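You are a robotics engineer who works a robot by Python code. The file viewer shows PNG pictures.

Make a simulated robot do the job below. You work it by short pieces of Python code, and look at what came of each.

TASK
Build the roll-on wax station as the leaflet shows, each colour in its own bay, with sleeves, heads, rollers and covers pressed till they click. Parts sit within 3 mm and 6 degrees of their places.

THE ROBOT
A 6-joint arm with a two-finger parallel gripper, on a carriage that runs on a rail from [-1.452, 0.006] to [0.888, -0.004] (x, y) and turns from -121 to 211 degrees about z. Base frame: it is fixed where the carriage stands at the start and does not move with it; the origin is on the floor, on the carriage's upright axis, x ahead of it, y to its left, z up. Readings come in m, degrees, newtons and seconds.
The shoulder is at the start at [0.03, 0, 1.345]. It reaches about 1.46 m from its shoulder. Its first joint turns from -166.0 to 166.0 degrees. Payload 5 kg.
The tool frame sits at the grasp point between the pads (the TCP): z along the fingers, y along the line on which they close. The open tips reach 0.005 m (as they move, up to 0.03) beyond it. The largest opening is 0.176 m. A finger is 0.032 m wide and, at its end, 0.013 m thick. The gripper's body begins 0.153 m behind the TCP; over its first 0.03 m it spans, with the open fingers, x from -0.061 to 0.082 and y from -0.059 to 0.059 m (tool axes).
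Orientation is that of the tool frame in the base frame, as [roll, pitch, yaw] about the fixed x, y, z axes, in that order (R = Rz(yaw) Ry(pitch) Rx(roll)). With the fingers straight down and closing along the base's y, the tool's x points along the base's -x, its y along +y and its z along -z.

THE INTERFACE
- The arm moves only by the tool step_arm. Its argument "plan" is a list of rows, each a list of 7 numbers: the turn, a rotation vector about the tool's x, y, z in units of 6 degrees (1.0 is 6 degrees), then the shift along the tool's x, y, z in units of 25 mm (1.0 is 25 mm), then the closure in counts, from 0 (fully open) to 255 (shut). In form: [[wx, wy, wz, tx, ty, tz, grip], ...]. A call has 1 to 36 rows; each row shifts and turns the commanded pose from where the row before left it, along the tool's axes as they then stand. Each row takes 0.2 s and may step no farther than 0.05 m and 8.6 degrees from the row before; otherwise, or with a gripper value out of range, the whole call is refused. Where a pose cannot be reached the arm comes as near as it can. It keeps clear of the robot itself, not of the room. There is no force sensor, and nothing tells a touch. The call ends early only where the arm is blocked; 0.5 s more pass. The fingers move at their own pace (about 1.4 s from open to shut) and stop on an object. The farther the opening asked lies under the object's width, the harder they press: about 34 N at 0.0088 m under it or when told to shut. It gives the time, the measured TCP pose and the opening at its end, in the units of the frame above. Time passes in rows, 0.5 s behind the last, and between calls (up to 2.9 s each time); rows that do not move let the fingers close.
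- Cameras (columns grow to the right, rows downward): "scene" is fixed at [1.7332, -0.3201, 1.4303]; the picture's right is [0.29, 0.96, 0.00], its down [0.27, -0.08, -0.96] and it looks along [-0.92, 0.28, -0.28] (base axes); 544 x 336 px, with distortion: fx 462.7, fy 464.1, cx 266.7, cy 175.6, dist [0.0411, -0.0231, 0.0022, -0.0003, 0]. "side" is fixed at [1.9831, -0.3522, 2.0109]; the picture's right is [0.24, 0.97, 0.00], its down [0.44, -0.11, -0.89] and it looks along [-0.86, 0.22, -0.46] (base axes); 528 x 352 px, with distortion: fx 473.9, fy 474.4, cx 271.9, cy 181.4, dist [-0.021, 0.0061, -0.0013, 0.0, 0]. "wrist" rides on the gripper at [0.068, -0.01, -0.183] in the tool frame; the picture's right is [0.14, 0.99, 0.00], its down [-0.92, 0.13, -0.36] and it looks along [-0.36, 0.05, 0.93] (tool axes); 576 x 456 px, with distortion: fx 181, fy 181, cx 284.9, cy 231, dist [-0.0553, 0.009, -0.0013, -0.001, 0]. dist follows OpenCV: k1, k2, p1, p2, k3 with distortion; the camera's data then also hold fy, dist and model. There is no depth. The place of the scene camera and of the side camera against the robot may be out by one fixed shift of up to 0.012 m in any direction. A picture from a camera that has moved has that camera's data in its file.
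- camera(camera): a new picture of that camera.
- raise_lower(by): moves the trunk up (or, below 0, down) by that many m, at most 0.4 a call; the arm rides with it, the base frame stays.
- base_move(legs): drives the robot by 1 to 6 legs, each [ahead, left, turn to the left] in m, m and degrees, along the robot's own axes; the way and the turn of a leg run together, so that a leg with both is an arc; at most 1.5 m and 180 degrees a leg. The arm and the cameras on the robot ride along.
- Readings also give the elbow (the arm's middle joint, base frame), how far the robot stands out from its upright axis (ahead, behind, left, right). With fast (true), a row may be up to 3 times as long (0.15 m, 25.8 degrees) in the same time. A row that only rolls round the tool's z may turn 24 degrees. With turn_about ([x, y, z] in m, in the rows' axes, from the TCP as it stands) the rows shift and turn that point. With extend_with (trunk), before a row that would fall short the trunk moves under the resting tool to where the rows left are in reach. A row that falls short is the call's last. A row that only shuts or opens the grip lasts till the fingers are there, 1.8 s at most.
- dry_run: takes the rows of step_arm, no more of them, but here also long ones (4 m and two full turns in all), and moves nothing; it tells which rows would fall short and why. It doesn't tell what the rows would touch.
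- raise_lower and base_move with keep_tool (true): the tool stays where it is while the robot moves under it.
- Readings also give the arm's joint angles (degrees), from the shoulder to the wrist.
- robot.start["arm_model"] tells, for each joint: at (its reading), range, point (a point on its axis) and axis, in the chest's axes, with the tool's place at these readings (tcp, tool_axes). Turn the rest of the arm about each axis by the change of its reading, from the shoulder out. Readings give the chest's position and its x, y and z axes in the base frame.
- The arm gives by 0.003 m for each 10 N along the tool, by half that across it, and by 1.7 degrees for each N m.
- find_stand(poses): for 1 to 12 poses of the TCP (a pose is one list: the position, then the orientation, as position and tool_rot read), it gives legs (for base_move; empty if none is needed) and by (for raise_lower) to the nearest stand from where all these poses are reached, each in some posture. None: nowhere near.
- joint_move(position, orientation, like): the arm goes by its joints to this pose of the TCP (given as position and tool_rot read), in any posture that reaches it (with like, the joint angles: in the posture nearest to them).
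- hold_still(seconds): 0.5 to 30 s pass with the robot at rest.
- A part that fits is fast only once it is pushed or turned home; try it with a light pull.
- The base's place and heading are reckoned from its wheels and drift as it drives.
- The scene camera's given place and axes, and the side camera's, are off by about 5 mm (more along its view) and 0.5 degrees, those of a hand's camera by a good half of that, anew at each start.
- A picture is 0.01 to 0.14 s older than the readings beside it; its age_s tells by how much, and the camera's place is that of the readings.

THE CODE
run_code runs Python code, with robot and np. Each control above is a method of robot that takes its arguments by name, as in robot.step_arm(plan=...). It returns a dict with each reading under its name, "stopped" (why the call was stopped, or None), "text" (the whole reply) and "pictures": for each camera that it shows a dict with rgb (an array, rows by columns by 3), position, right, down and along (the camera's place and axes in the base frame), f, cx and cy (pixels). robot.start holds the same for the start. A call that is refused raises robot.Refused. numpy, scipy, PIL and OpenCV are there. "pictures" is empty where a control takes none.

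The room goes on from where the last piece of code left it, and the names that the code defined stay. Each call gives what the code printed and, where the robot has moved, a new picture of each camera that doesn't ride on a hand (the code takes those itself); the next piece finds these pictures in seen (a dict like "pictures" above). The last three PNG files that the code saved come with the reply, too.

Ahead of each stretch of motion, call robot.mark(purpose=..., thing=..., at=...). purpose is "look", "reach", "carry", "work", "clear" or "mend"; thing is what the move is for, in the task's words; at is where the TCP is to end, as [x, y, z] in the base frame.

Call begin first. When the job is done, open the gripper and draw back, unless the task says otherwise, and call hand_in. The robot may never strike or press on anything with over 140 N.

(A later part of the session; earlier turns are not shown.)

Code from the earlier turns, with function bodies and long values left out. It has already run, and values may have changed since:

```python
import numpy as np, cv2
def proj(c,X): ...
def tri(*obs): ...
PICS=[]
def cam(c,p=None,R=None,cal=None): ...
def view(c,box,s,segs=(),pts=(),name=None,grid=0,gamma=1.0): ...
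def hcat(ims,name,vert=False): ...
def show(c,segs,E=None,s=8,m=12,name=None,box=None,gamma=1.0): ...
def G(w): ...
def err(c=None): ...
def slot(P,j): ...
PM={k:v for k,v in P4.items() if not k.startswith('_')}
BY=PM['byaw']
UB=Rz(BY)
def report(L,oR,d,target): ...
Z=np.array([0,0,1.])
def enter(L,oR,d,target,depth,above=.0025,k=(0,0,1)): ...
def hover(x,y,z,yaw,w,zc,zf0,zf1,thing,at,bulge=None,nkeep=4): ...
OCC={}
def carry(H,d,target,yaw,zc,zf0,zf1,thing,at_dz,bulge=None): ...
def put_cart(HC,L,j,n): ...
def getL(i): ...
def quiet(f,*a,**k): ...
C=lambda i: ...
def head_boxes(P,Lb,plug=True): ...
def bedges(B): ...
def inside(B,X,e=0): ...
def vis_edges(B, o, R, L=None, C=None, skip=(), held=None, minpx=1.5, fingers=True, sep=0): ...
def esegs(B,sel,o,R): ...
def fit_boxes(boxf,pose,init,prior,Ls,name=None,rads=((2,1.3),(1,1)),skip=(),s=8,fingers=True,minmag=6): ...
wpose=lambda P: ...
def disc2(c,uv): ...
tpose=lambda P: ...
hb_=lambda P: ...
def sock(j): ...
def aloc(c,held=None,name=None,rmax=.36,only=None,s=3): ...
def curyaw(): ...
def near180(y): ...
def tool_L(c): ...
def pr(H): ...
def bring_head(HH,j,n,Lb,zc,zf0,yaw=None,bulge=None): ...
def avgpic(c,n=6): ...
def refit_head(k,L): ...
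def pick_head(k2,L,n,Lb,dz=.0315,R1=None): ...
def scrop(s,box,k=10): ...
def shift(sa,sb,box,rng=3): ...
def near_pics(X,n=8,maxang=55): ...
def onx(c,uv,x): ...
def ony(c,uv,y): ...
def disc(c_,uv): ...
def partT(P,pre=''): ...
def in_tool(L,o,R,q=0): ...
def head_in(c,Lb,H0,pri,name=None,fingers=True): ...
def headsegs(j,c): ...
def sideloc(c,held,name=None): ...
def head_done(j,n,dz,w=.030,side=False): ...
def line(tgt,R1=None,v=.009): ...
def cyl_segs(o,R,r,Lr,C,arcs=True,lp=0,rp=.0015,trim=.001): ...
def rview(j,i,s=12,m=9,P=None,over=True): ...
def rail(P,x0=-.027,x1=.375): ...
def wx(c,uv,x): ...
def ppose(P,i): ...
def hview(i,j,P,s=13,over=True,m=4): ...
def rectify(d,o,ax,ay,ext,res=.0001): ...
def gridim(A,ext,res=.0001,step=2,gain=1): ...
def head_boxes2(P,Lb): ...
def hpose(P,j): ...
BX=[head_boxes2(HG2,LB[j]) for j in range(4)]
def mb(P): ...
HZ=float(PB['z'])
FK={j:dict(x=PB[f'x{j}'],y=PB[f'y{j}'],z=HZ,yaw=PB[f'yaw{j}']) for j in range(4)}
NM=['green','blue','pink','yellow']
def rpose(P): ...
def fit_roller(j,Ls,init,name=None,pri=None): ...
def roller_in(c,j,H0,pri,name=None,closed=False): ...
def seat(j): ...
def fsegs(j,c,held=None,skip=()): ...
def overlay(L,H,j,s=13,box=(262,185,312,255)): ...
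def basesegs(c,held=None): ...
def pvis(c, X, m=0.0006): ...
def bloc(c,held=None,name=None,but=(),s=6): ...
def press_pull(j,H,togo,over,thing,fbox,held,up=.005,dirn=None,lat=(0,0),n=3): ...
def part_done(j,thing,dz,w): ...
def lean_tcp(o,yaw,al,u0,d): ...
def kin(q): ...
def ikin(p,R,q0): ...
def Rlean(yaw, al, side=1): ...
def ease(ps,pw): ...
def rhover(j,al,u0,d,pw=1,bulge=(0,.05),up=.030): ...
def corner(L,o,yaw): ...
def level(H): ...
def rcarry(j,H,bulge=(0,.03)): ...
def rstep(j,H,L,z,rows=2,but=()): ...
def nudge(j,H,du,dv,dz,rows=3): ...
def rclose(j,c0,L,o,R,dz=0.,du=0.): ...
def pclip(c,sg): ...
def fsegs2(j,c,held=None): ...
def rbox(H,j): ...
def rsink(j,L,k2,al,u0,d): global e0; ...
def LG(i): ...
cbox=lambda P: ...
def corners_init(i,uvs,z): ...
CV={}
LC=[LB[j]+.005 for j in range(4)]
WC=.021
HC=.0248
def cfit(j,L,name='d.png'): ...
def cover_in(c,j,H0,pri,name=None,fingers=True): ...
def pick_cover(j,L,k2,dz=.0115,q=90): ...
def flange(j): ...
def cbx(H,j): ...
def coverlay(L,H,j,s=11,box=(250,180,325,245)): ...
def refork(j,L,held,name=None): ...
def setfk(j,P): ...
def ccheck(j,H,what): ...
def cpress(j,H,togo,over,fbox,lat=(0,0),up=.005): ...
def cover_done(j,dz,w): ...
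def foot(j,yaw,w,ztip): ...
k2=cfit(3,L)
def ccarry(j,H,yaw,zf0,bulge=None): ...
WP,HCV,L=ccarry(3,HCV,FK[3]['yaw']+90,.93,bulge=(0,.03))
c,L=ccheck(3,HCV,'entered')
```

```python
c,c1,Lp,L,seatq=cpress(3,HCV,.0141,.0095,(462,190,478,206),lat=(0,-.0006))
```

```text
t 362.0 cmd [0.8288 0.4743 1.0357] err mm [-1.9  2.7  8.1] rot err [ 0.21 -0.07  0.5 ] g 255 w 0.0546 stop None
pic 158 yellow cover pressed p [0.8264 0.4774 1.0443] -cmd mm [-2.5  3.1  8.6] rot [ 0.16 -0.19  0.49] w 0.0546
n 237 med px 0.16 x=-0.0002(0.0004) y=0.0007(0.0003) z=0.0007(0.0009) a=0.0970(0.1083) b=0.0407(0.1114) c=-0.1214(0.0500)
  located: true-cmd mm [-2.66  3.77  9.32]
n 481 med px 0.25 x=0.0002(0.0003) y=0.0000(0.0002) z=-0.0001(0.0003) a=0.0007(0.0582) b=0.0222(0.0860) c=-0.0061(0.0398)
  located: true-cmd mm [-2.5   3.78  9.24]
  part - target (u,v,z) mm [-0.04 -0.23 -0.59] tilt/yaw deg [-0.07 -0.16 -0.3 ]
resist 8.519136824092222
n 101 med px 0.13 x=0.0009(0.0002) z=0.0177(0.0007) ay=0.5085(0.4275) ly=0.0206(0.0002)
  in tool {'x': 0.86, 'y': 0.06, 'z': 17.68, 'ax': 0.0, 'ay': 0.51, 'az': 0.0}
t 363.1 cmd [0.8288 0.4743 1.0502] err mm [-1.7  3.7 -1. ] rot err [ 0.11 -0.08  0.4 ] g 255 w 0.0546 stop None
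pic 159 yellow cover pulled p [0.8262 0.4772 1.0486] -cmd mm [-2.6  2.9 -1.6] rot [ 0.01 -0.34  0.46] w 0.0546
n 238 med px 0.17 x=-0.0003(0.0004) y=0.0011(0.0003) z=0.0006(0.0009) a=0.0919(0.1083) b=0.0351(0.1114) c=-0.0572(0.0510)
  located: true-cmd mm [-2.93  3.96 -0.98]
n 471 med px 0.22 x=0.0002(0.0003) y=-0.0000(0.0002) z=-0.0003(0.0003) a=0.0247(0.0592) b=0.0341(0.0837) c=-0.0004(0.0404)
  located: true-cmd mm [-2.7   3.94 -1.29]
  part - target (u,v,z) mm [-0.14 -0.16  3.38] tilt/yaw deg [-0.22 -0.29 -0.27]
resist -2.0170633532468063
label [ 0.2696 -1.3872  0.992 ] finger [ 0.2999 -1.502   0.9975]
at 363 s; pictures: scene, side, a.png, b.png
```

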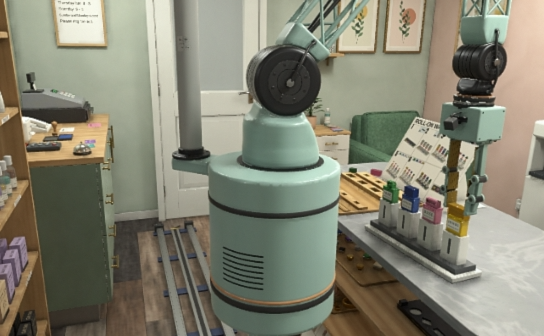

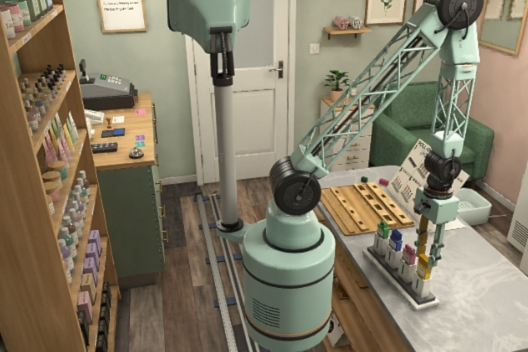

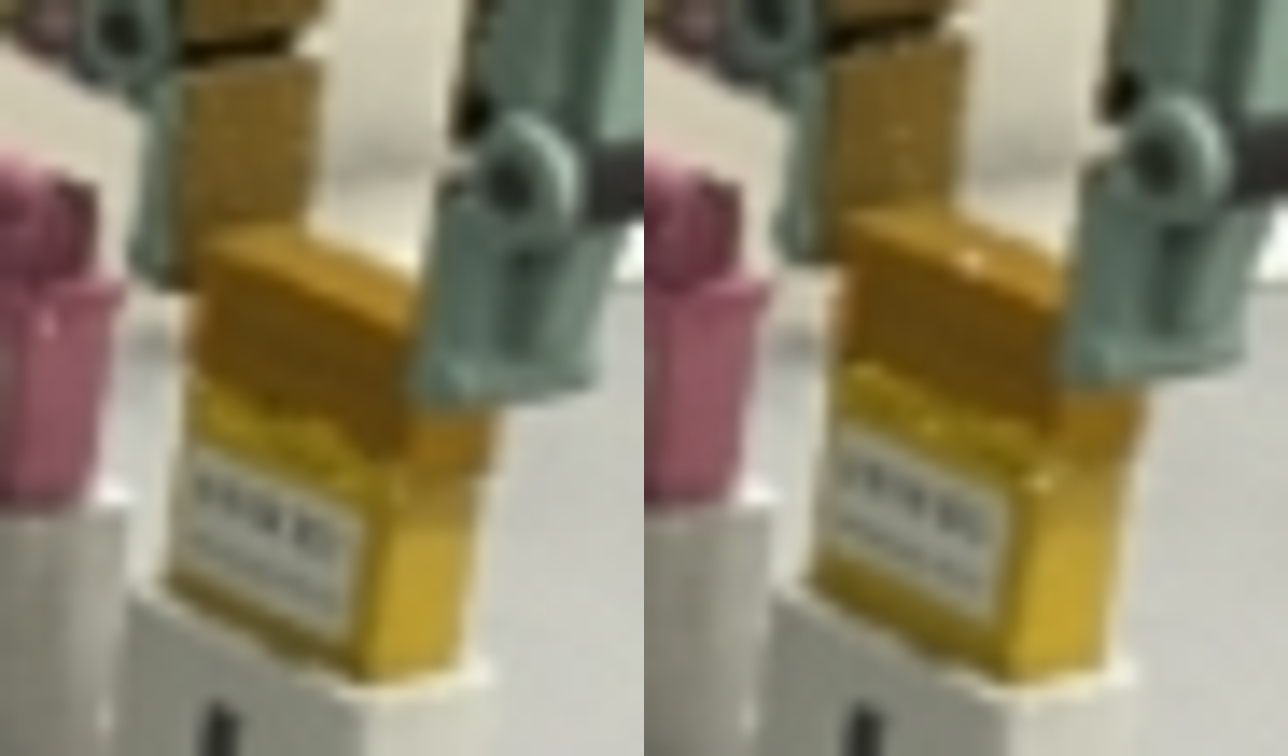

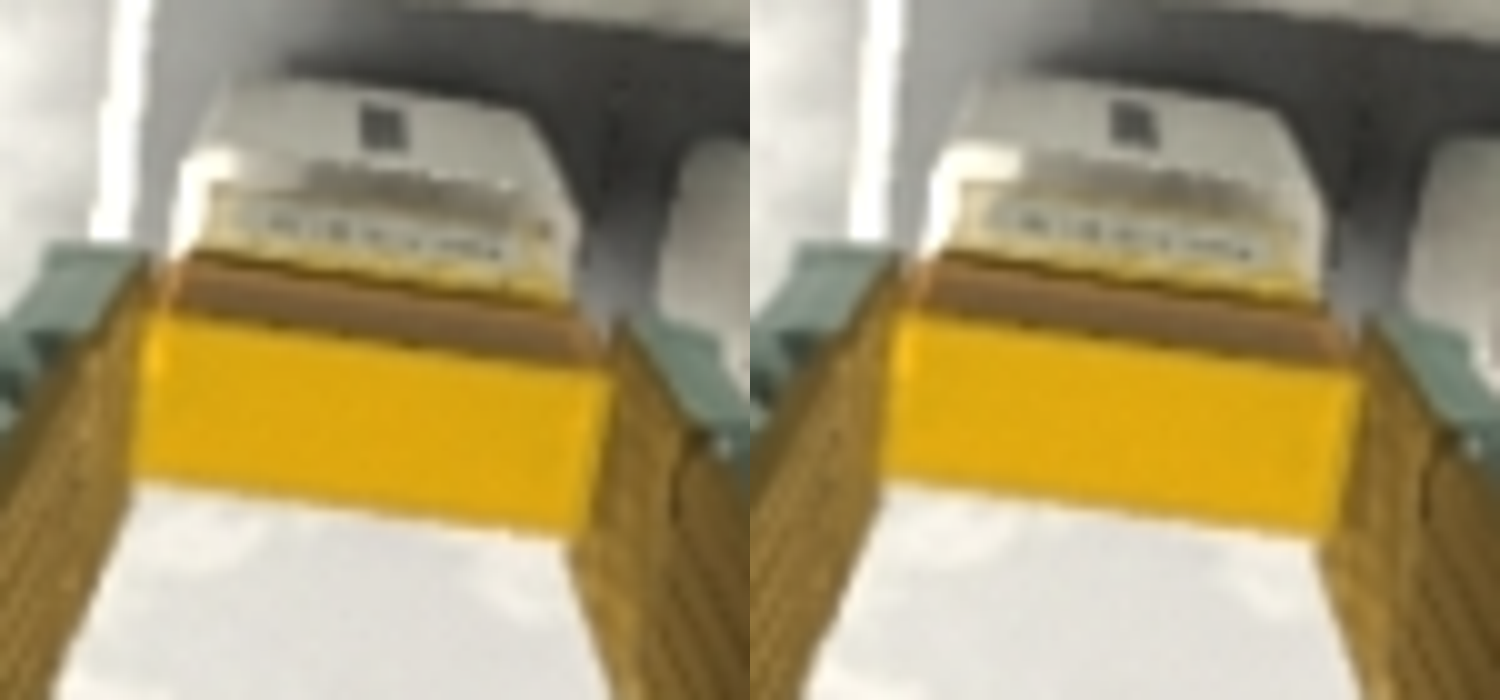

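```python
L=cover_done(3,.0043,LC[3]+.013)
sg=foot(2,32,.034,.866)+foot(0,125.6,.043,.866)
hcat([show(cam(LG(64)),sg,s=6,m=8),show(cam(LG(21)),sg,s=6,m=8)],'a.png');
print('rim',tri((cam(LG(64)),(260.5,88.5)),(cam(LG(21)),(320,97))))
```

```text
t 364.0 cmd [0.8288 0.4743 1.0459] err mm [-2.3  3.2  0.9] rot err [0.1  0.02 0.4 ] g 158.0 w 0.0669 stop None
pic 160 rel yellow cover p [0.8281 0.4782 1.0454] -cmd mm [-0.7  3.9 -0.5] rot [-0.11 -0.27  0.51] w 0.0669
n 246 med px 0.17 x=-0.0018(0.0004) y=0.0004(0.0003) z=0.0006(0.0009) a=0.0826(0.1083) b=0.1051(0.1110) c=-0.1384(0.0506)
  located: true-cmd mm [-2.55  4.3   0.12]
n 486 med px 0.24 x=0.0001(0.0003) y=-0.0002(0.0002) z=0.0000(0.0003) a=0.0701(0.0579) b=0.0382(0.0863) c=-0.0008(0.0402)
  located: true-cmd mm [-2.46  4.09  0.15]
n 101 med px 0.23 x=0.8271(0.0001) y=0.4778(0.0002) z=1.0278(0.0006) yaw=5.7257(0.3854)
  cover - slot (u,v,z) [  0.3559   0.5279 144.0724] -0.43893060604997736
rim (array([-0.0281,  0.7008,  0.8871]), [array([-0.5, -0.6]), array([-0.5,  0.6])])
at 364 s; pictures: scene, side, c.png, a.png
```

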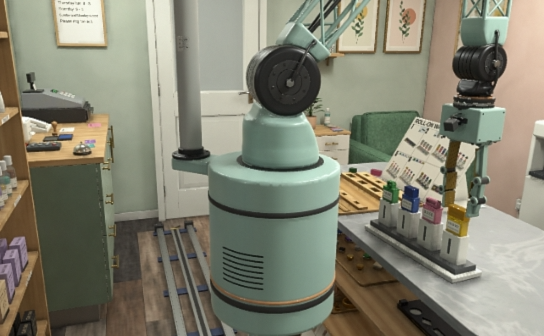

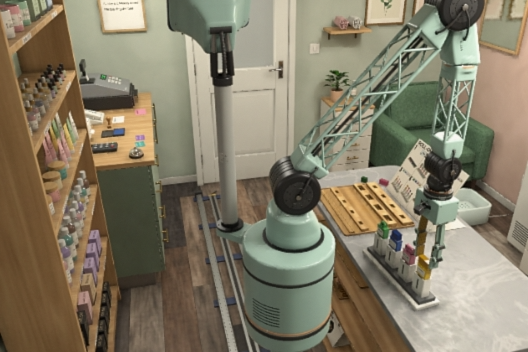

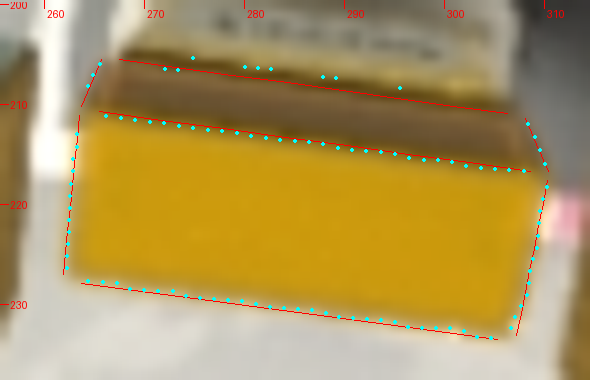

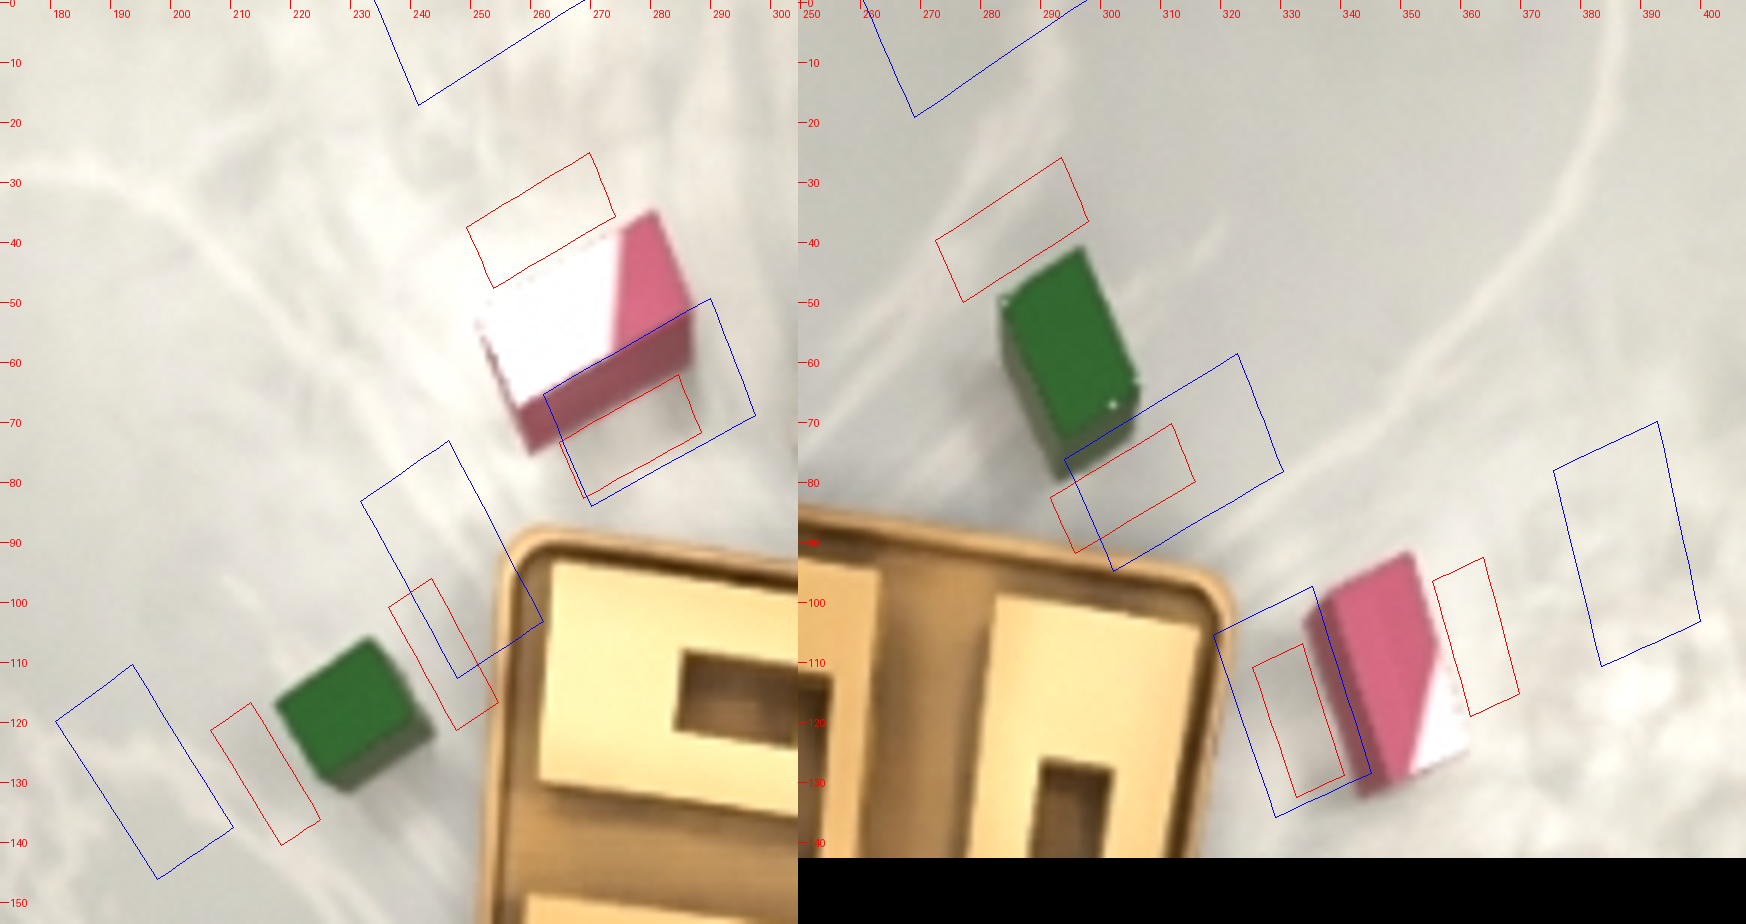

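```python
for j_,i_ in((1,160),): 
    CB={1:fit_boxes(cbox,wpose,dict(FK[1],z=HZ+HC,lx=LC[1],ly=WC,h=HC),dict(x=.001,y=.001,z=.001,yaw=.7),[bloc(PICS[152]),bloc(PICS[156],cbx(HCV,3)),L],None,skip=('cv1','hd1','ct1','rl1'),rads=((1.5,1.2),(1,1)))}
k=CV[0]
WH=hover(k['x'],k['y'],k['z']+.05,k['yaw']+90,LC[0]+.013,1.088,1.078,.99,'green cover',[k['x'],k['y'],k['z']+.0205],nkeep=4,bulge=(0,.0))
L=aloc(WH,name='b.png',rmax=.42); k2=cfit(0,L); CV[0]=k2
show(cam(L),foot(0,k2['yaw']+90,.043,.866),s=8,m=14,name='a.png');
```

```text
n 223 med px 0.16 x=-0.0005(0.0004) y=0.0010(0.0003) z=0.0015(0.0008) a=0.1574(0.1080) b=0.0491(0.1117) c=-0.0236(0.0492)
  located: true-cmd mm [-1.69  2.99  1.72]
n 421 med px 0.22 x=0.0007(0.0002) y=-0.0004(0.0001) z=-0.0006(0.0003) a=0.1802(0.0599) b=0.0905(0.1020) c=-0.0339(0.0400)
  located: true-cmd mm [-1.02  2.63  1.14]
n 214 med px 0.14 x=0.0001(0.0004) y=0.0002(0.0004) z=0.0005(0.0009) a=0.0562(0.1074) b=0.0265(0.1108) c=-0.1726(0.0540)
  located: true-cmd mm [-3.3   4.62 -0.03]
n 479 med px 0.21 x=0.0005(0.0003) y=-0.0003(0.0002) z=0.0009(0.0003) a=0.0579(0.0605) b=0.1346(0.0786) c=-0.0324(0.0414)
  located: true-cmd mm [-2.76  4.27  0.83]
n 309 med px 0.18 x=0.6528(0.0002) y=0.4585(0.0001) z=1.0292(0.0002) yaw=6.0894(0.2741)
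t 371.7 cmd [-0.0731  0.6617  0.9688] err mm [-2.2 -4.8 -0.5] rot err [-0.09 -0.36  0.77] g 193.0 w 0.0429 stop None
t 372.8 cmd [-0.0731  0.6617  0.9251] err mm [-2.2 -6.  -0.6] rot err [-0.14 -0.28  0.77] g 193.0 w 0.0429 stop None
40 [-8.3, 75.1, 0.0, 46.8, -0.1, 58.3, 16.9]
pic 161 hover green cover p [-0.0763  0.6554  0.9244] -cmd mm [-3.2 -6.3 -0.7] rot [-0.16 -0.4   0.76] w 0.0429
n 480 med px 0.06 x=-0.0007(0.0001) y=0.0012(0.0001) z=-0.0007(0.0002) a=-0.0204(0.0552) b=0.0810(0.0458) c=-0.0233(0.0240)
  located: true-cmd mm [-3.89 -5.07 -1.45]
n 77 med px 0.1 x=-0.0741(0.0002) y=0.6616(0.0001) yaw=35.7238(0.6368) lx=0.0300(0.0002) ly=0.0211(0.0002)
at 373 s; pictures: scene, side, b.png, d.png, a.png
```

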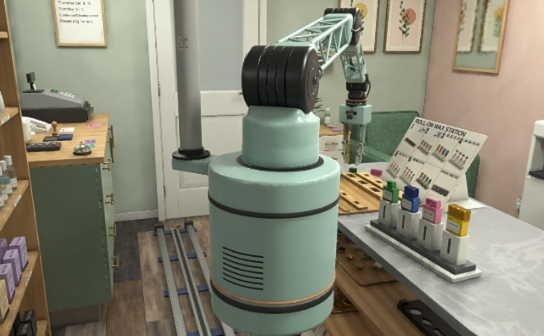

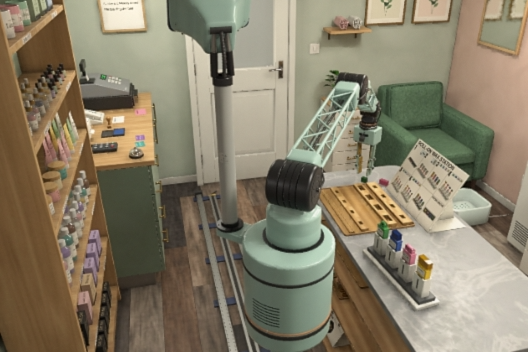

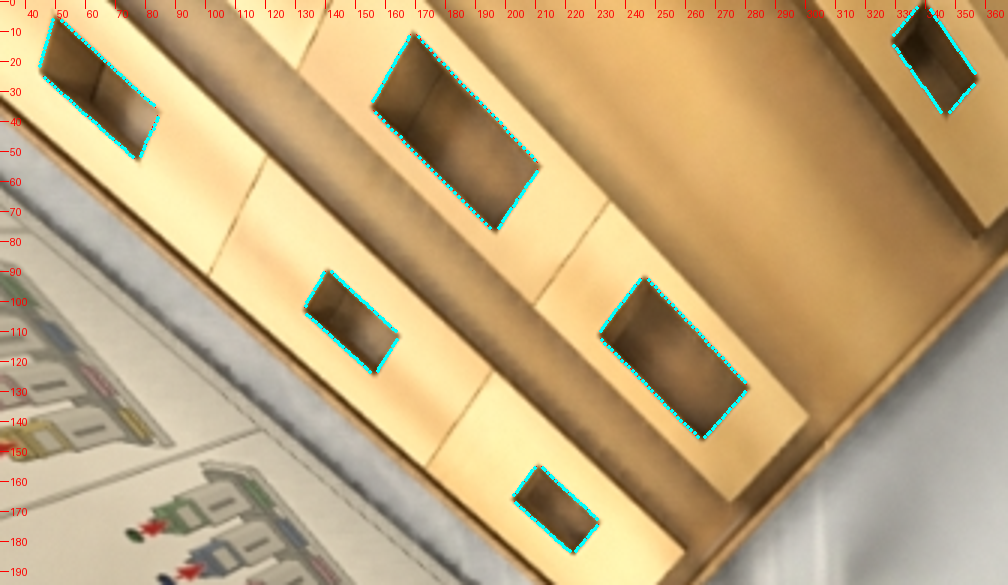

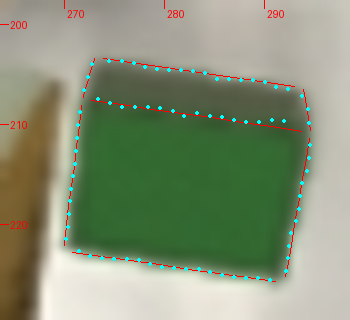

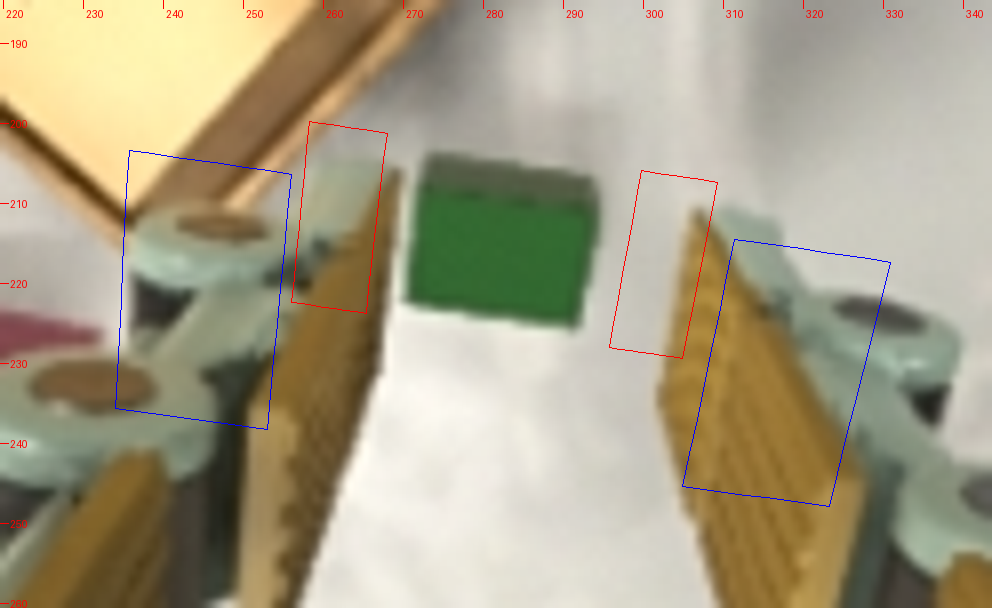

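```python
import inspect
print({k:v for k,v in k2.items() if np.isscalar(v)})
print({j:{k:round(float(v),4) for k,v in CV[j].items() if np.isscalar(v)} for j in CV})
```

```text
{'x': np.float64(-0.07414596705747997), 'y': np.float64(0.6616326481748314), 'z': 0.8747, 'yaw': np.float64(35.72376126086124), 'lx': np.float64(0.03004206119016018), 'ly': np.float64(0.021051590187007533), 'h': 0.0248}
{0: {'x': -0.0741, 'y': 0.6616, 'z': 0.8747, 'yaw': 35.7238, 'lx': 0.03, 'ly': 0.0211, 'h': 0.0248}, 1: {'x': 0.5584, 'y': 0.6832, 'z': 0.8747, 'yaw': -36.9583, 'lx': 0.0376, 'ly': 0.0208, 'h': 0.0247}, 2: {'x': -0.0212, 'y': 0.7493, 'z': 0.8752, 'yaw': 31.9791, 'lx': 0.0461, 'ly': 0.0202, 'h': 0.0252}, 3: {'x': 0.1599, 'y': 0.5251, 'z': 0.8808, 'yaw': -79.0539, 'lx': 0.0539, 'ly': 0.0206, 'h': 0.0248}}
at 373 s; pictures: none, as the robot has not moved
```

```python
HCV=pick_cover(0,L,k2,dz=.0205)
```

```text
t 374.1 cmd [-0.0703  0.6667  0.8966] err mm [-3.3 -5.5 -0.4] rot err [-0.06 -0.22  0.68] g 193.0 w 0.0429 stop None
pic 162 around green cover p [-0.0732  0.661   0.8947] -cmd mm [-2.9 -5.7 -2. ] rot [-0.15 -0.34  0.7 ] w 0.0429
n 390 med px 0.07 x=-0.0011(0.0001) y=0.0009(0.0001) z=0.0001(0.0002) a=-0.0458(0.0585) b=0.0302(0.0496) c=-0.0379(0.0276)
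  located: true-cmd mm [-3.98 -4.78 -1.87]
  in tool {'x': 0.19, 'y': 0.17, 'z': 20.08, 'ax': -0.19, 'ay': -0.26, 'az': 0.56}
resist -0.4233858044387917
n 89 med px 0.13 x=0.0003(0.0001) y=-0.0001(0.0001) z=0.0201(0.0003) az=0.6233(0.3968) ly=0.0210(0.0002)
  in tool {'x': 0.28, 'y': -0.05, 'z': 20.07, 'ax': -0.19, 'ay': -0.26, 'az': 0.62}
t 374.8 cmd [-0.0703  0.6667  0.8966] err mm [-3.3 -5.6 -0.5] rot err [-0.06 -0.22  0.68] g 255 w 0.0303 stop None
pic 163 held green cover p [-0.0732  0.6608  0.8946] -cmd mm [-3.  -5.9 -2.1] rot [-0.15 -0.33  0.7 ] w 0.0303
0.0303
n 88 med px 0.21 x=0.0003(0.0002) y=-0.0000(0.0001) z=0.0200(0.0003) ay=-0.4305(0.2625) ly=0.0210(0.0002)
  in tool {'x': 0.27, 'y': -0.02, 'z': 20.04, 'ax': 0.0, 'ay': -0.43, 'az': 0.0}
at 375 s; pictures: scene, side, a.png, d.png, e.png
```

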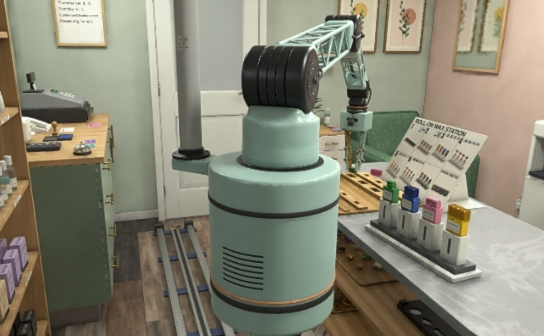

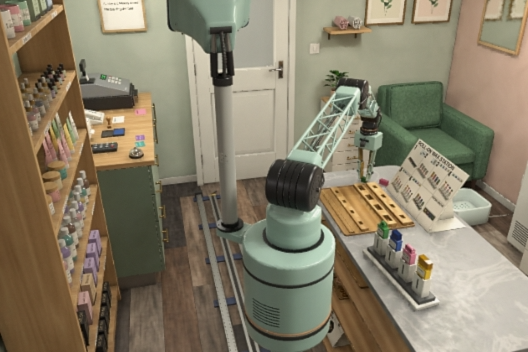

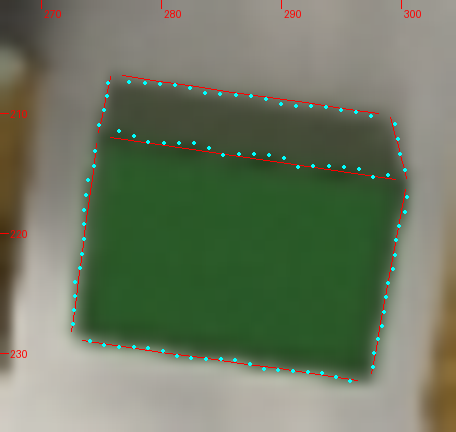

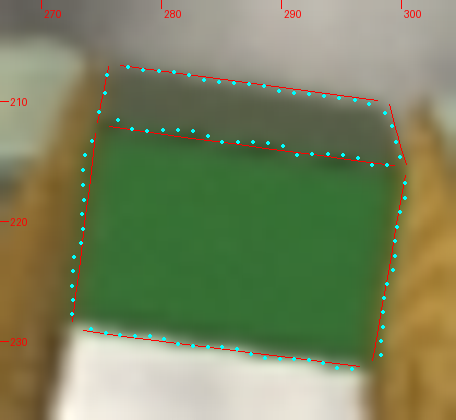

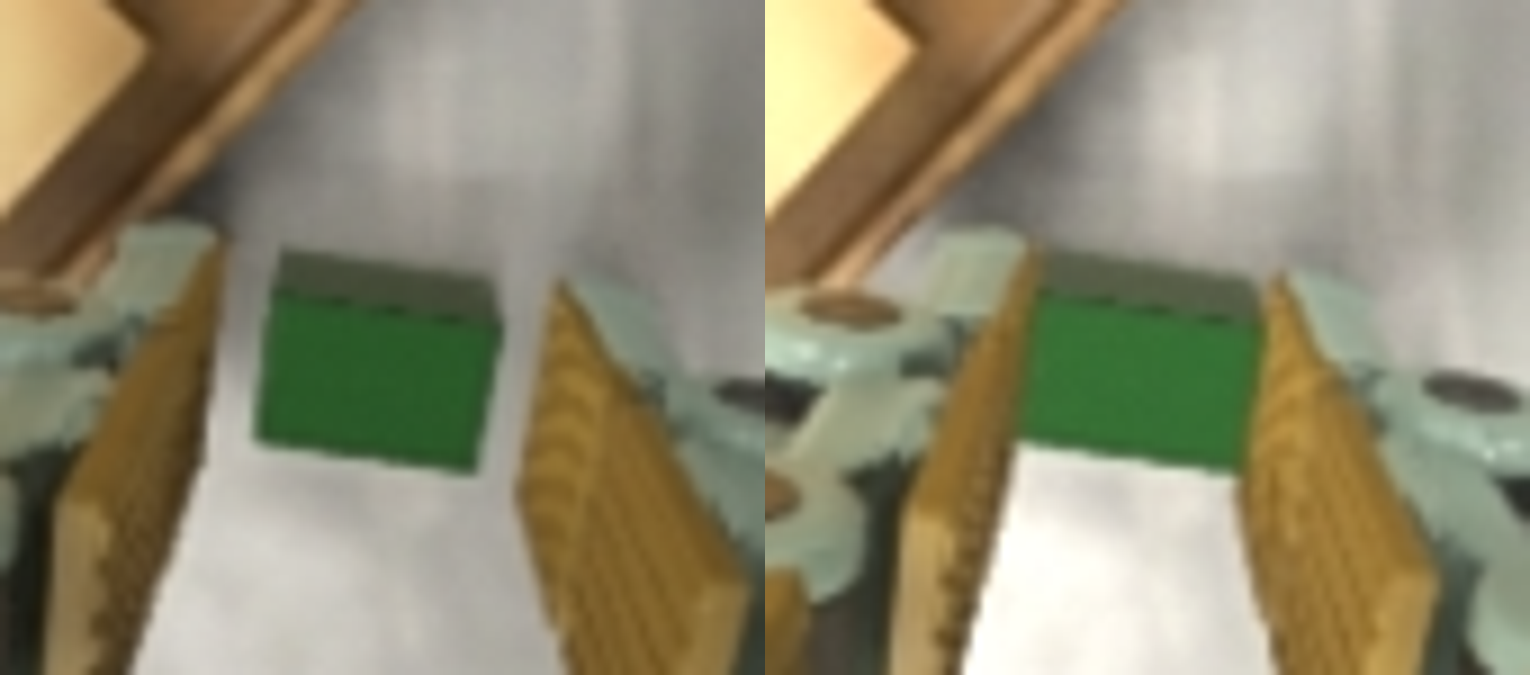

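```python
WP,HCV,L=ccarry(0,HCV,FK[0]['yaw']+90,.94)
```

```text
t 381.1 cmd [0.5659 0.4482 1.0753] err mm [0.  0.3 0.3] rot err [ 0.02 -0.19  0.82] g 255 w 0.0303 stop None
29 [19.0, 32.1, 0.0, 141.8, -2.4, 6.1, 20.9]
pic 164 pre green cover p [0.5647 0.4494 1.0755] -cmd mm [-1.2  1.1  0.2] rot [-0.1  -0.32  0.89] w 0.0303
n 83 med px 0.17 x=0.0004(0.0001) z=0.0200(0.0002) ay=-0.5630(0.2648) ly=0.0210(0.0002)
  in tool {'x': 0.35, 'y': -0.02, 'z': 20.04, 'ax': 0.0, 'ay': -0.56, 'az': 0.0}
n 221 med px 0.13 x=0.0006(0.0004) y=0.0004(0.0004) z=0.0008(0.0009) a=0.0874(0.1069) b=-0.0331(0.1105) c=-0.1229(0.0515)
  located: true-cmd mm [-0.52  1.47  0.92]
n 422 med px 0.2 x=-0.0001(0.0004) y=-0.0005(0.0002) z=-0.0000(0.0004) a=0.1809(0.0659) b=0.0004(0.1008) c=-0.0617(0.0422)
  located: true-cmd mm [-0.57  0.94  0.9 ]
  part - target (u,v,z) mm [ 0.34  0.07 27.68] tilt/yaw deg [ 0.79 -0.37  1.02]
at 381 s; pictures: scene, side, b.png, a.png, c.png
```

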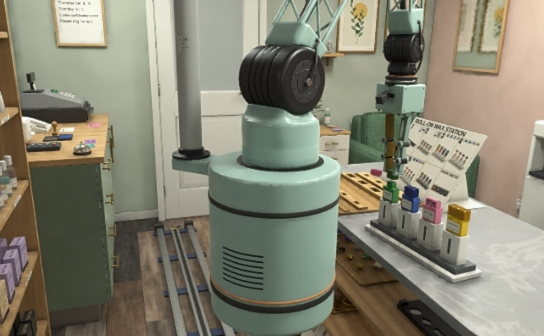

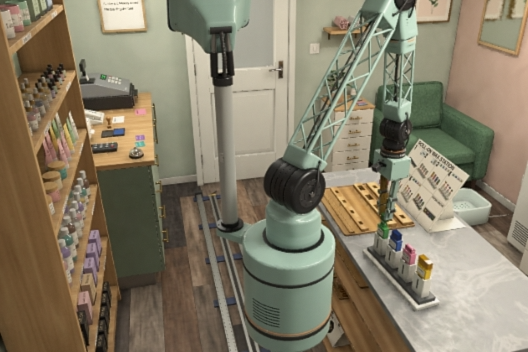

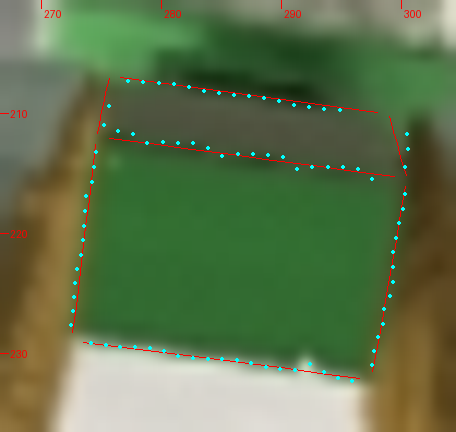

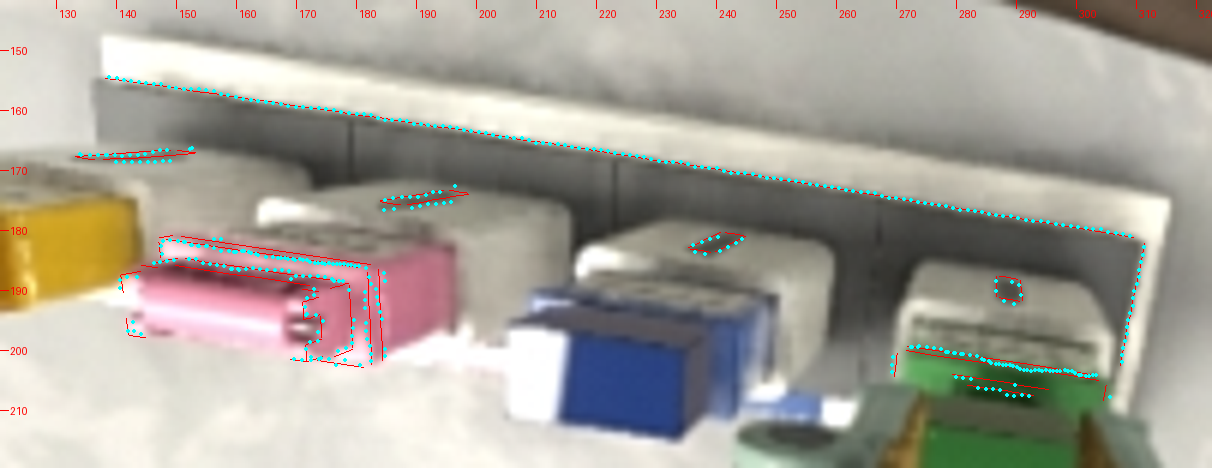

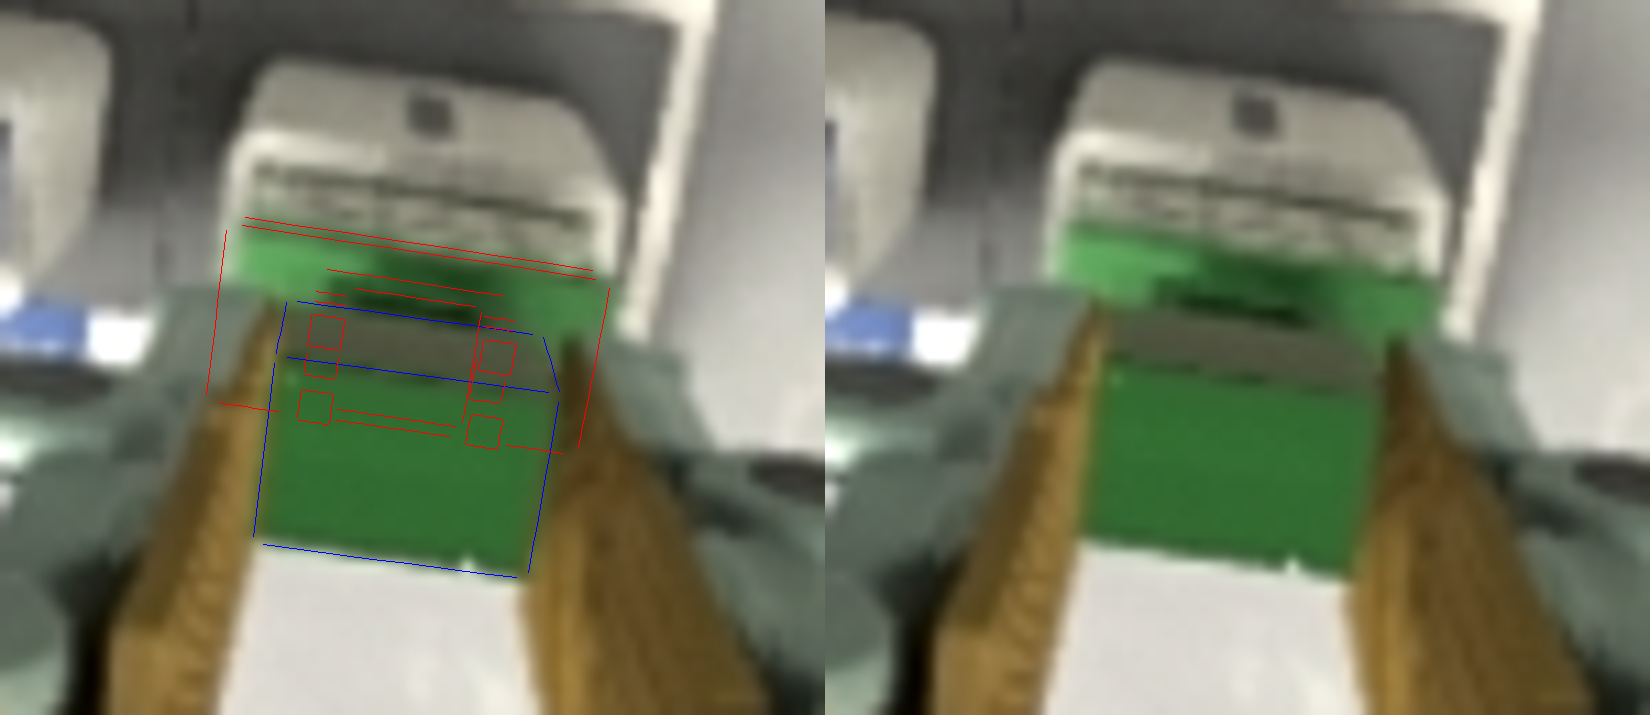

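```python
Lb=bloc(WP,cbx(HCV,0),but=(0,)); report(Lb,partT(HCV),HC,flange(0))
P0=refork(0,Lb,cbx(HCV,0),'a.png')
P2=refork(2,Lb,cbx(HCV,0),'b.png')
for j in range(4): print(j,'FK - slot',(UB.T@(flange(j)-slot(PM,j))*1e3).round(2),round(FK[j]['yaw']-BY,2))
print([(i,p.get('name')) for i,p in enumerate(PICS)][-45:] if isinstance(PICS,list) else list(PICS)[-45:])
```

```text
n 221 med px 0.13 x=0.0006(0.0004) y=0.0004(0.0004) z=0.0008(0.0009) a=0.0874(0.1069) b=-0.0331(0.1105) c=-0.1229(0.0515)
  located: true-cmd mm [-0.52  1.47  0.92]
n 357 med px 0.19 x=0.0000(0.0004) y=-0.0005(0.0003) z=-0.0001(0.0004) a=0.1839(0.0728) b=0.0138(0.1027) c=-0.0584(0.0509)
  located: true-cmd mm [-0.51  0.93  0.86]
  part - target (u,v,z) mm [ 0.4   0.05 27.64] tilt/yaw deg [ 0.8  -0.36  1.03]
0 fork shift u,v mm 0.74 -0.18 yaw -0.1 57
2 fork shift u,v mm 0.12 0.18 yaw 0.3 140
0 FK - slot [  1.18   0.23 120.04] 0.41
1 FK - slot [  0.42   0.4  120.04] -0.0
2 FK - slot [  0.19   0.47 120.04] 0.08
3 FK - slot [ -0.24   0.07 120.04] -0.57
[(120, 'pre pink roller'), (121, 'pink roller step'), (122, 'pink roller step'), (123, 'pink roller step'), (124, 'pink roller pressed'), (125, 'pink roller pulled'), (126, 'rel pink roller'), (127, 'hover blue roller'), (128, 'around blue roller'), (129, 'held blue roller'), (130, 'pre blue roller'), (131, 'blue roller step'), (132, 'blue roller step'), (133, 'blue roller pressed'), (134, 'blue roller pulled'), (135, 'rel blue roller'), (136, 'hover green roller'), (137, 'around green roller'), (138, 'held green roller'), (139, 'pre green roller'), (140, 'green roller step'), (141, 'green roller step'), (142, 'green roller pressed'), (143, 'green roller pulled'), (144, 'rel green roller'), (145, 'hover blue cover'), (146, 'around blue cover'), (147, 'held blue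 cover'), (148, 'pre blue cover'), (149, 'blue cover entered'), (150, 'blue cover pressed'), (151, 'blue cover pulled'), (152, 'rel blue cover'), (153, 'hover yellow cover'), (154, 'around yellow cover'), (155, 'held yellow cover'), (156, 'pre yellow cover'), (157, 'yellow cover entered'), (158, 'yellow cover pressed'), (159, 'yellow cover pulled'), (160, 'rel yellow cover'), (161, 'hover green cover'), (162, 'around green cover'), (163, 'held green cover'), (164, 'pre green cover')]
at 381 s; pictures: a.png, b.png
```

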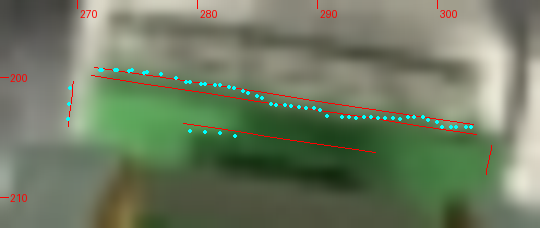

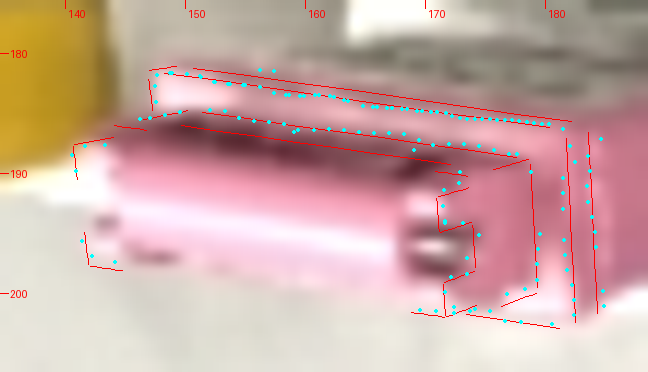

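```python
sv=dict(OCC)
for k in ('cv1','cv3'): OCC.pop(k,None)
LL={}
try:
    for i,hd in [(144,None),(135,None),(152,None),(160,None),(126,None)]:
        c=PICS[i]
        if i>=152: OCC['cv1']=sv['cv1']
        else: OCC.pop('cv1',None)
        if i>=160: OCC['cv3']=sv['cv3']
        else: OCC.pop('cv3',None)
        print('---',i,c['name'])
        LL[i]=bloc(c,hd)
        refork(0,LL[i],hd,{144:'a.png',135:'b.png',152:'c.png'}.get(i))
        refork(2,LL[i],hd)
finally:
    OCC.clear(); OCC.update(sv)
```

```text
--- 144 rel green roller
n 103 med px 0.13 x=0.0013(0.0004) y=-0.0012(0.0004) z=-0.0002(0.0008) a=-0.0594(0.1130) b=-0.0332(0.1079) c=-0.1709(0.0715)
  located: true-cmd mm [ 0.14  3.08 -1.34]
n 595 med px 0.29 x=0.0001(0.0002) y=-0.0000(0.0001) z=0.0013(0.0003) a=-0.0322(0.0679) b=0.0452(0.0674) c=0.0835(0.0389)
  located: true-cmd mm [ 0.28  3.05 -0.06]
0 fork shift u,v mm -0.52 0.27 yaw 0.14 153
2 fork shift u,v mm -0.14 -0.8 yaw 0.08 113
--- 135 rel blue roller
n 98 med px 0.11 x=-0.0004(0.0008) y=0.0001(0.0004) z=-0.0002(0.0009) a=0.0012(0.1133) b=0.0135(0.1123) c=-0.0988(0.0605)
  located: true-cmd mm [-1.2   3.2  -1.26]
n 622 med px 0.28 x=-0.0000(0.0001) y=0.0002(0.0001) z=0.0018(0.0003) a=0.0260(0.0570) b=-0.0456(0.0975) c=0.1002(0.0314)
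  located: true-cmd mm [-1.2   3.37  0.49]
0 fork shift u,v mm -0.1 0.15 yaw 0.01 154
2 fork shift u,v mm -0.15 -0.79 yaw 0.16 140
--- 152 rel blue cover
n 223 med px 0.16 x=-0.0005(0.0004) y=0.0010(0.0003) z=0.0015(0.0008) a=0.1574(0.1080) b=0.0491(0.1117) c=-0.0236(0.0492)
  located: true-cmd mm [-1.69  2.99  1.72]
n 598 med px 0.26 x=0.0006(0.0002) y=-0.0003(0.0001) z=-0.0008(0.0002) a=0.1886(0.0535) b=0.1310(0.0954) c=-0.0632(0.0356)
  located: true-cmd mm [-1.07  2.64  0.9 ]
0 fork shift u,v mm -0.16 -0.19 yaw 0.02 96
2 fork shift u,v mm -0.25 0.08 yaw 0.04 103
--- 160 rel yellow cover
n 246 med px 0.17 x=-0.0018(0.0004) y=0.0004(0.0003) z=0.0006(0.0009) a=0.0826(0.1083) b=0.1051(0.1110) c=-0.1384(0.0506)
  located: true-cmd mm [-2.55  4.3   0.12]
n 486 med px 0.24 x=0.0001(0.0003) y=-0.0002(0.0002) z=0.0000(0.0003) a=0.0701(0.0579) b=0.0382(0.0863) c=-0.0008(0.0402)
  located: true-cmd mm [-2.46  4.09  0.15]
0 fork shift u,v mm -0.04 0.19 yaw -0.1 138
2 fork shift u,v mm -0.54 -0.0 yaw 0.05 106
--- 126 rel pink roller
n 77 med px 0.13 x=-0.0005(0.0008) y=-0.0011(0.0004) z=-0.0002(0.0010) a=-0.0510(0.1134) b=0.0311(0.1148) c=-0.0026(0.0825)
  located: true-cmd mm [-0.74  3.94  0.35]
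n 578 med px 0.23 x=0.0005(0.0001) y=0.0000(0.0001) z=0.0015(0.0003) a=0.0242(0.0605) b=0.0445(0.1093) c=-0.1055(0.0359)
  located: true-cmd mm [-0.28  3.95  1.86]
0 fork shift u,v mm 0.0 0.0 yaw 0.0 0
2 fork shift u,v mm 0.0 -0.92 yaw 0.17 134
at 381 s; pictures: a.png, b.png, c.png
```

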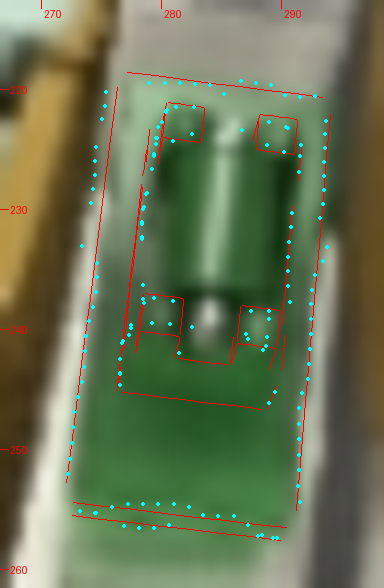

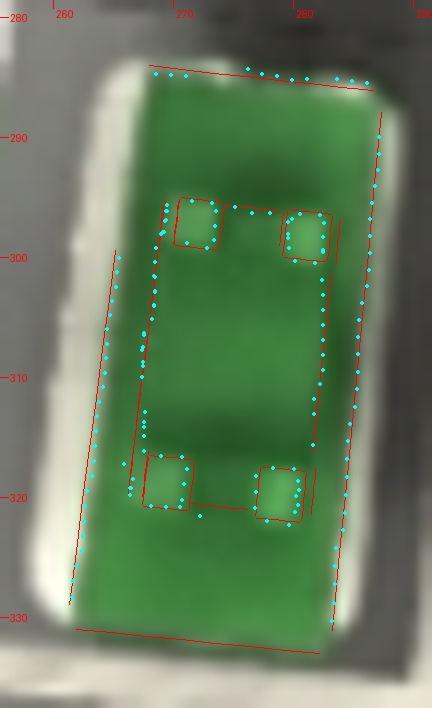

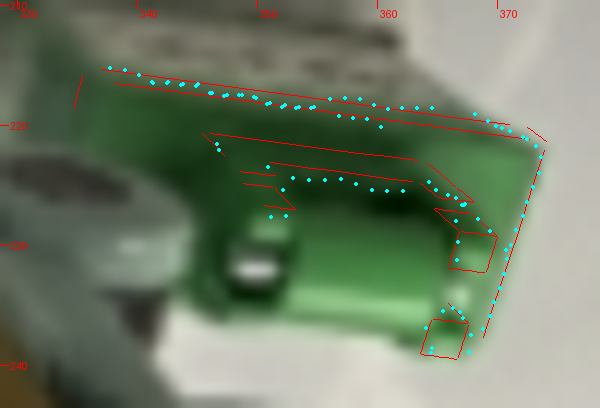

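```python
from scipy.ndimage import map_coordinates
cc=cam(Lb); im=WP['rgb'].astype(float) if 'rgb' in WP else None
print(WP.keys()); print(BX[0]); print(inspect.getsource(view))
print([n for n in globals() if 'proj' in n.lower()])
```

```text
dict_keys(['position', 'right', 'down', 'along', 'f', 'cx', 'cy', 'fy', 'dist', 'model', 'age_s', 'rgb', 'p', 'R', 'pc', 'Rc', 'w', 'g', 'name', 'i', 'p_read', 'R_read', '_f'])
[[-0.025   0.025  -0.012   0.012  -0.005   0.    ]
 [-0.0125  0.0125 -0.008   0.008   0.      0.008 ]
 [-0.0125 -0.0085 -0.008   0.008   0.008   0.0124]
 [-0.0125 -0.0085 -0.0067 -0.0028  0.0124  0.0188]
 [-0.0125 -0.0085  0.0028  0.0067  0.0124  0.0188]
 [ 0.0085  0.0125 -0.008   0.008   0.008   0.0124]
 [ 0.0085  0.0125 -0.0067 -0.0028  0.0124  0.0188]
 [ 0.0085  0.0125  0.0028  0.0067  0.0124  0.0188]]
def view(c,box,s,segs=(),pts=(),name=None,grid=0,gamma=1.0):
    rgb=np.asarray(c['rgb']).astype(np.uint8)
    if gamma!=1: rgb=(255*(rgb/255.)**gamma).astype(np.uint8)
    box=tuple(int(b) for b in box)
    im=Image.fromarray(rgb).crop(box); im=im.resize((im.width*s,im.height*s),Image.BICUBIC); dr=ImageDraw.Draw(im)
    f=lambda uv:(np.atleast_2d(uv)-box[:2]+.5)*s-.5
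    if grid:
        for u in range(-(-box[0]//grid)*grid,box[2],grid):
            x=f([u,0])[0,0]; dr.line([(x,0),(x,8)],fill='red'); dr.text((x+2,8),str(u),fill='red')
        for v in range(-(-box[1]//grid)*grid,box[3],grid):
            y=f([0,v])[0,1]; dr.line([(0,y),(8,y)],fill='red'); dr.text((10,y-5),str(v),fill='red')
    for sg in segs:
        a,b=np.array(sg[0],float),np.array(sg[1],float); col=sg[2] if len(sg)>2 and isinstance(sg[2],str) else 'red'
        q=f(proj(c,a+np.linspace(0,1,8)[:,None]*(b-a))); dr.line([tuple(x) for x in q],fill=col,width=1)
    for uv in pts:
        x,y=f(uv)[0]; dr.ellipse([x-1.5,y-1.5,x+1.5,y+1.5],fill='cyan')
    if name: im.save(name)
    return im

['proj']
at 381 s; pictures: none, as the robot has not moved
```

```python
def prof(c,o,R,v,z,us):
    pts=np.array([o+R@[u,v,z] for u in us]); uv=proj(cam(c),pts); im=np.asarray(c['rgb']).astype(float)
    return np.stack([map_coordinates(im[...,k],[uv[:,1],uv[:,0]],order=1) for k in range(3)],1)
of,Rf=wpose(FK[0]); us=np.arange(-32,32.1,1)/1e3
import matplotlib
```

```text
Traceback (most recent call last):
  File "code194", line 5, in <module>
    import matplotlib
ModuleNotFoundError: No module named 'matplotlib'
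at 381 s; pictures: none, as the robot has not moved
```

```python
np.set_printoptions(linewidth=220,suppress=True)
for v in (-.011,-.009):
    p=prof(Lb,of,Rf,v,0,us); g=p[:,1]-(p[:,0]+p[:,2])/2
    print('v',v)
    for i in list(range(0,14))+list(range(len(us)-14,len(us))): print(round(us[i]*1e3),p[i].round(),round(g[i]))
o_,R_=partT(HCV); o_,R_=Lb['p']+Lb['R']@o_,Lb['R']@R_
print(R_.round(2))
view(cam(Lb),(262,192,312,216),24,esegs(BX[0],vis_edges(BX[0],of,Rf,C=cam(Lb)['position']),of,Rf),grid=5,name='a.png',gamma=.8)
```

```text
v -0.011
-32 [156. 152. 141.] 4
-31 [187. 183. 168.] 5
-30 [211. 206. 191.] 5
-29 [219. 215. 199.] 6
-28 [204. 203. 185.] 8
-27 [160. 167. 144.] 14
-26 [123. 138. 111.] 21
-25 [103. 127.  93.] 29
-24 [ 92. 123.  83.] 36
-23 [ 83. 120.  75.] 40
-22 [ 76. 116.  68.] 43
-21 [ 71. 111.  64.] 44
-20 [ 70. 110.  62.] 44
-19 [ 71. 112.  64.] 45
19 [ 87. 141.  82.] 56
20 [ 87. 140.  82.] 56
21 [ 91. 142.  86.] 53
22 [106. 149.  99.] 47
23 [130. 163. 121.] 37
24 [158. 179. 147.] 26
25 [175. 185. 163.] 16
26 [158. 162. 147.] 9
27 [135. 136. 127.] 5
28 [124. 125. 118.] 4
29 [122. 123. 118.] 3
30 [121. 122. 117.] 3
31 [121. 122. 117.] 3
32 [117. 118. 113.] 3
v -0.009
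-32 [157. 154. 142.] 4
-31 [177. 173. 159.] 6
-30 [209. 205. 190.] 6
-29 [217. 214. 197.] 8
-28 [203. 206. 185.] 11
-27 [164. 175. 149.] 18
-26 [125. 148. 114.] 28
-25 [ 97. 132.  89.] 39
-24 [ 82. 128.  77.] 49
-23 [ 77. 129.  73.] 53
-22 [ 75. 129.  71.] 56
-21 [ 75. 129.  72.] 56
-20 [ 74. 128.  71.] 56
-19 [ 72. 126.  70.] 55
19 [ 96. 166.  94.] 71
20 [ 98. 167.  96.] 70
21 [104. 169. 100.] 67
22 [116. 173. 111.] 59
23 [136. 179. 128.] 47
24 [155. 184. 145.] 34
25 [169. 185. 159.] 21
26 [150. 158. 141.] 13
27 [136. 140. 128.] 7
28 [129. 130. 122.] 4
29 [129. 130. 123.] 4
30 [129. 130. 124.] 3
31 [129. 129. 123.] 3
32 [125. 125. 119.] 3
[[-0.99  0.13 -0.  ]
 [-0.13 -0.99 -0.01]
 [-0.01 -0.01  1.  ]]
at 381 s; pictures: a.png
```

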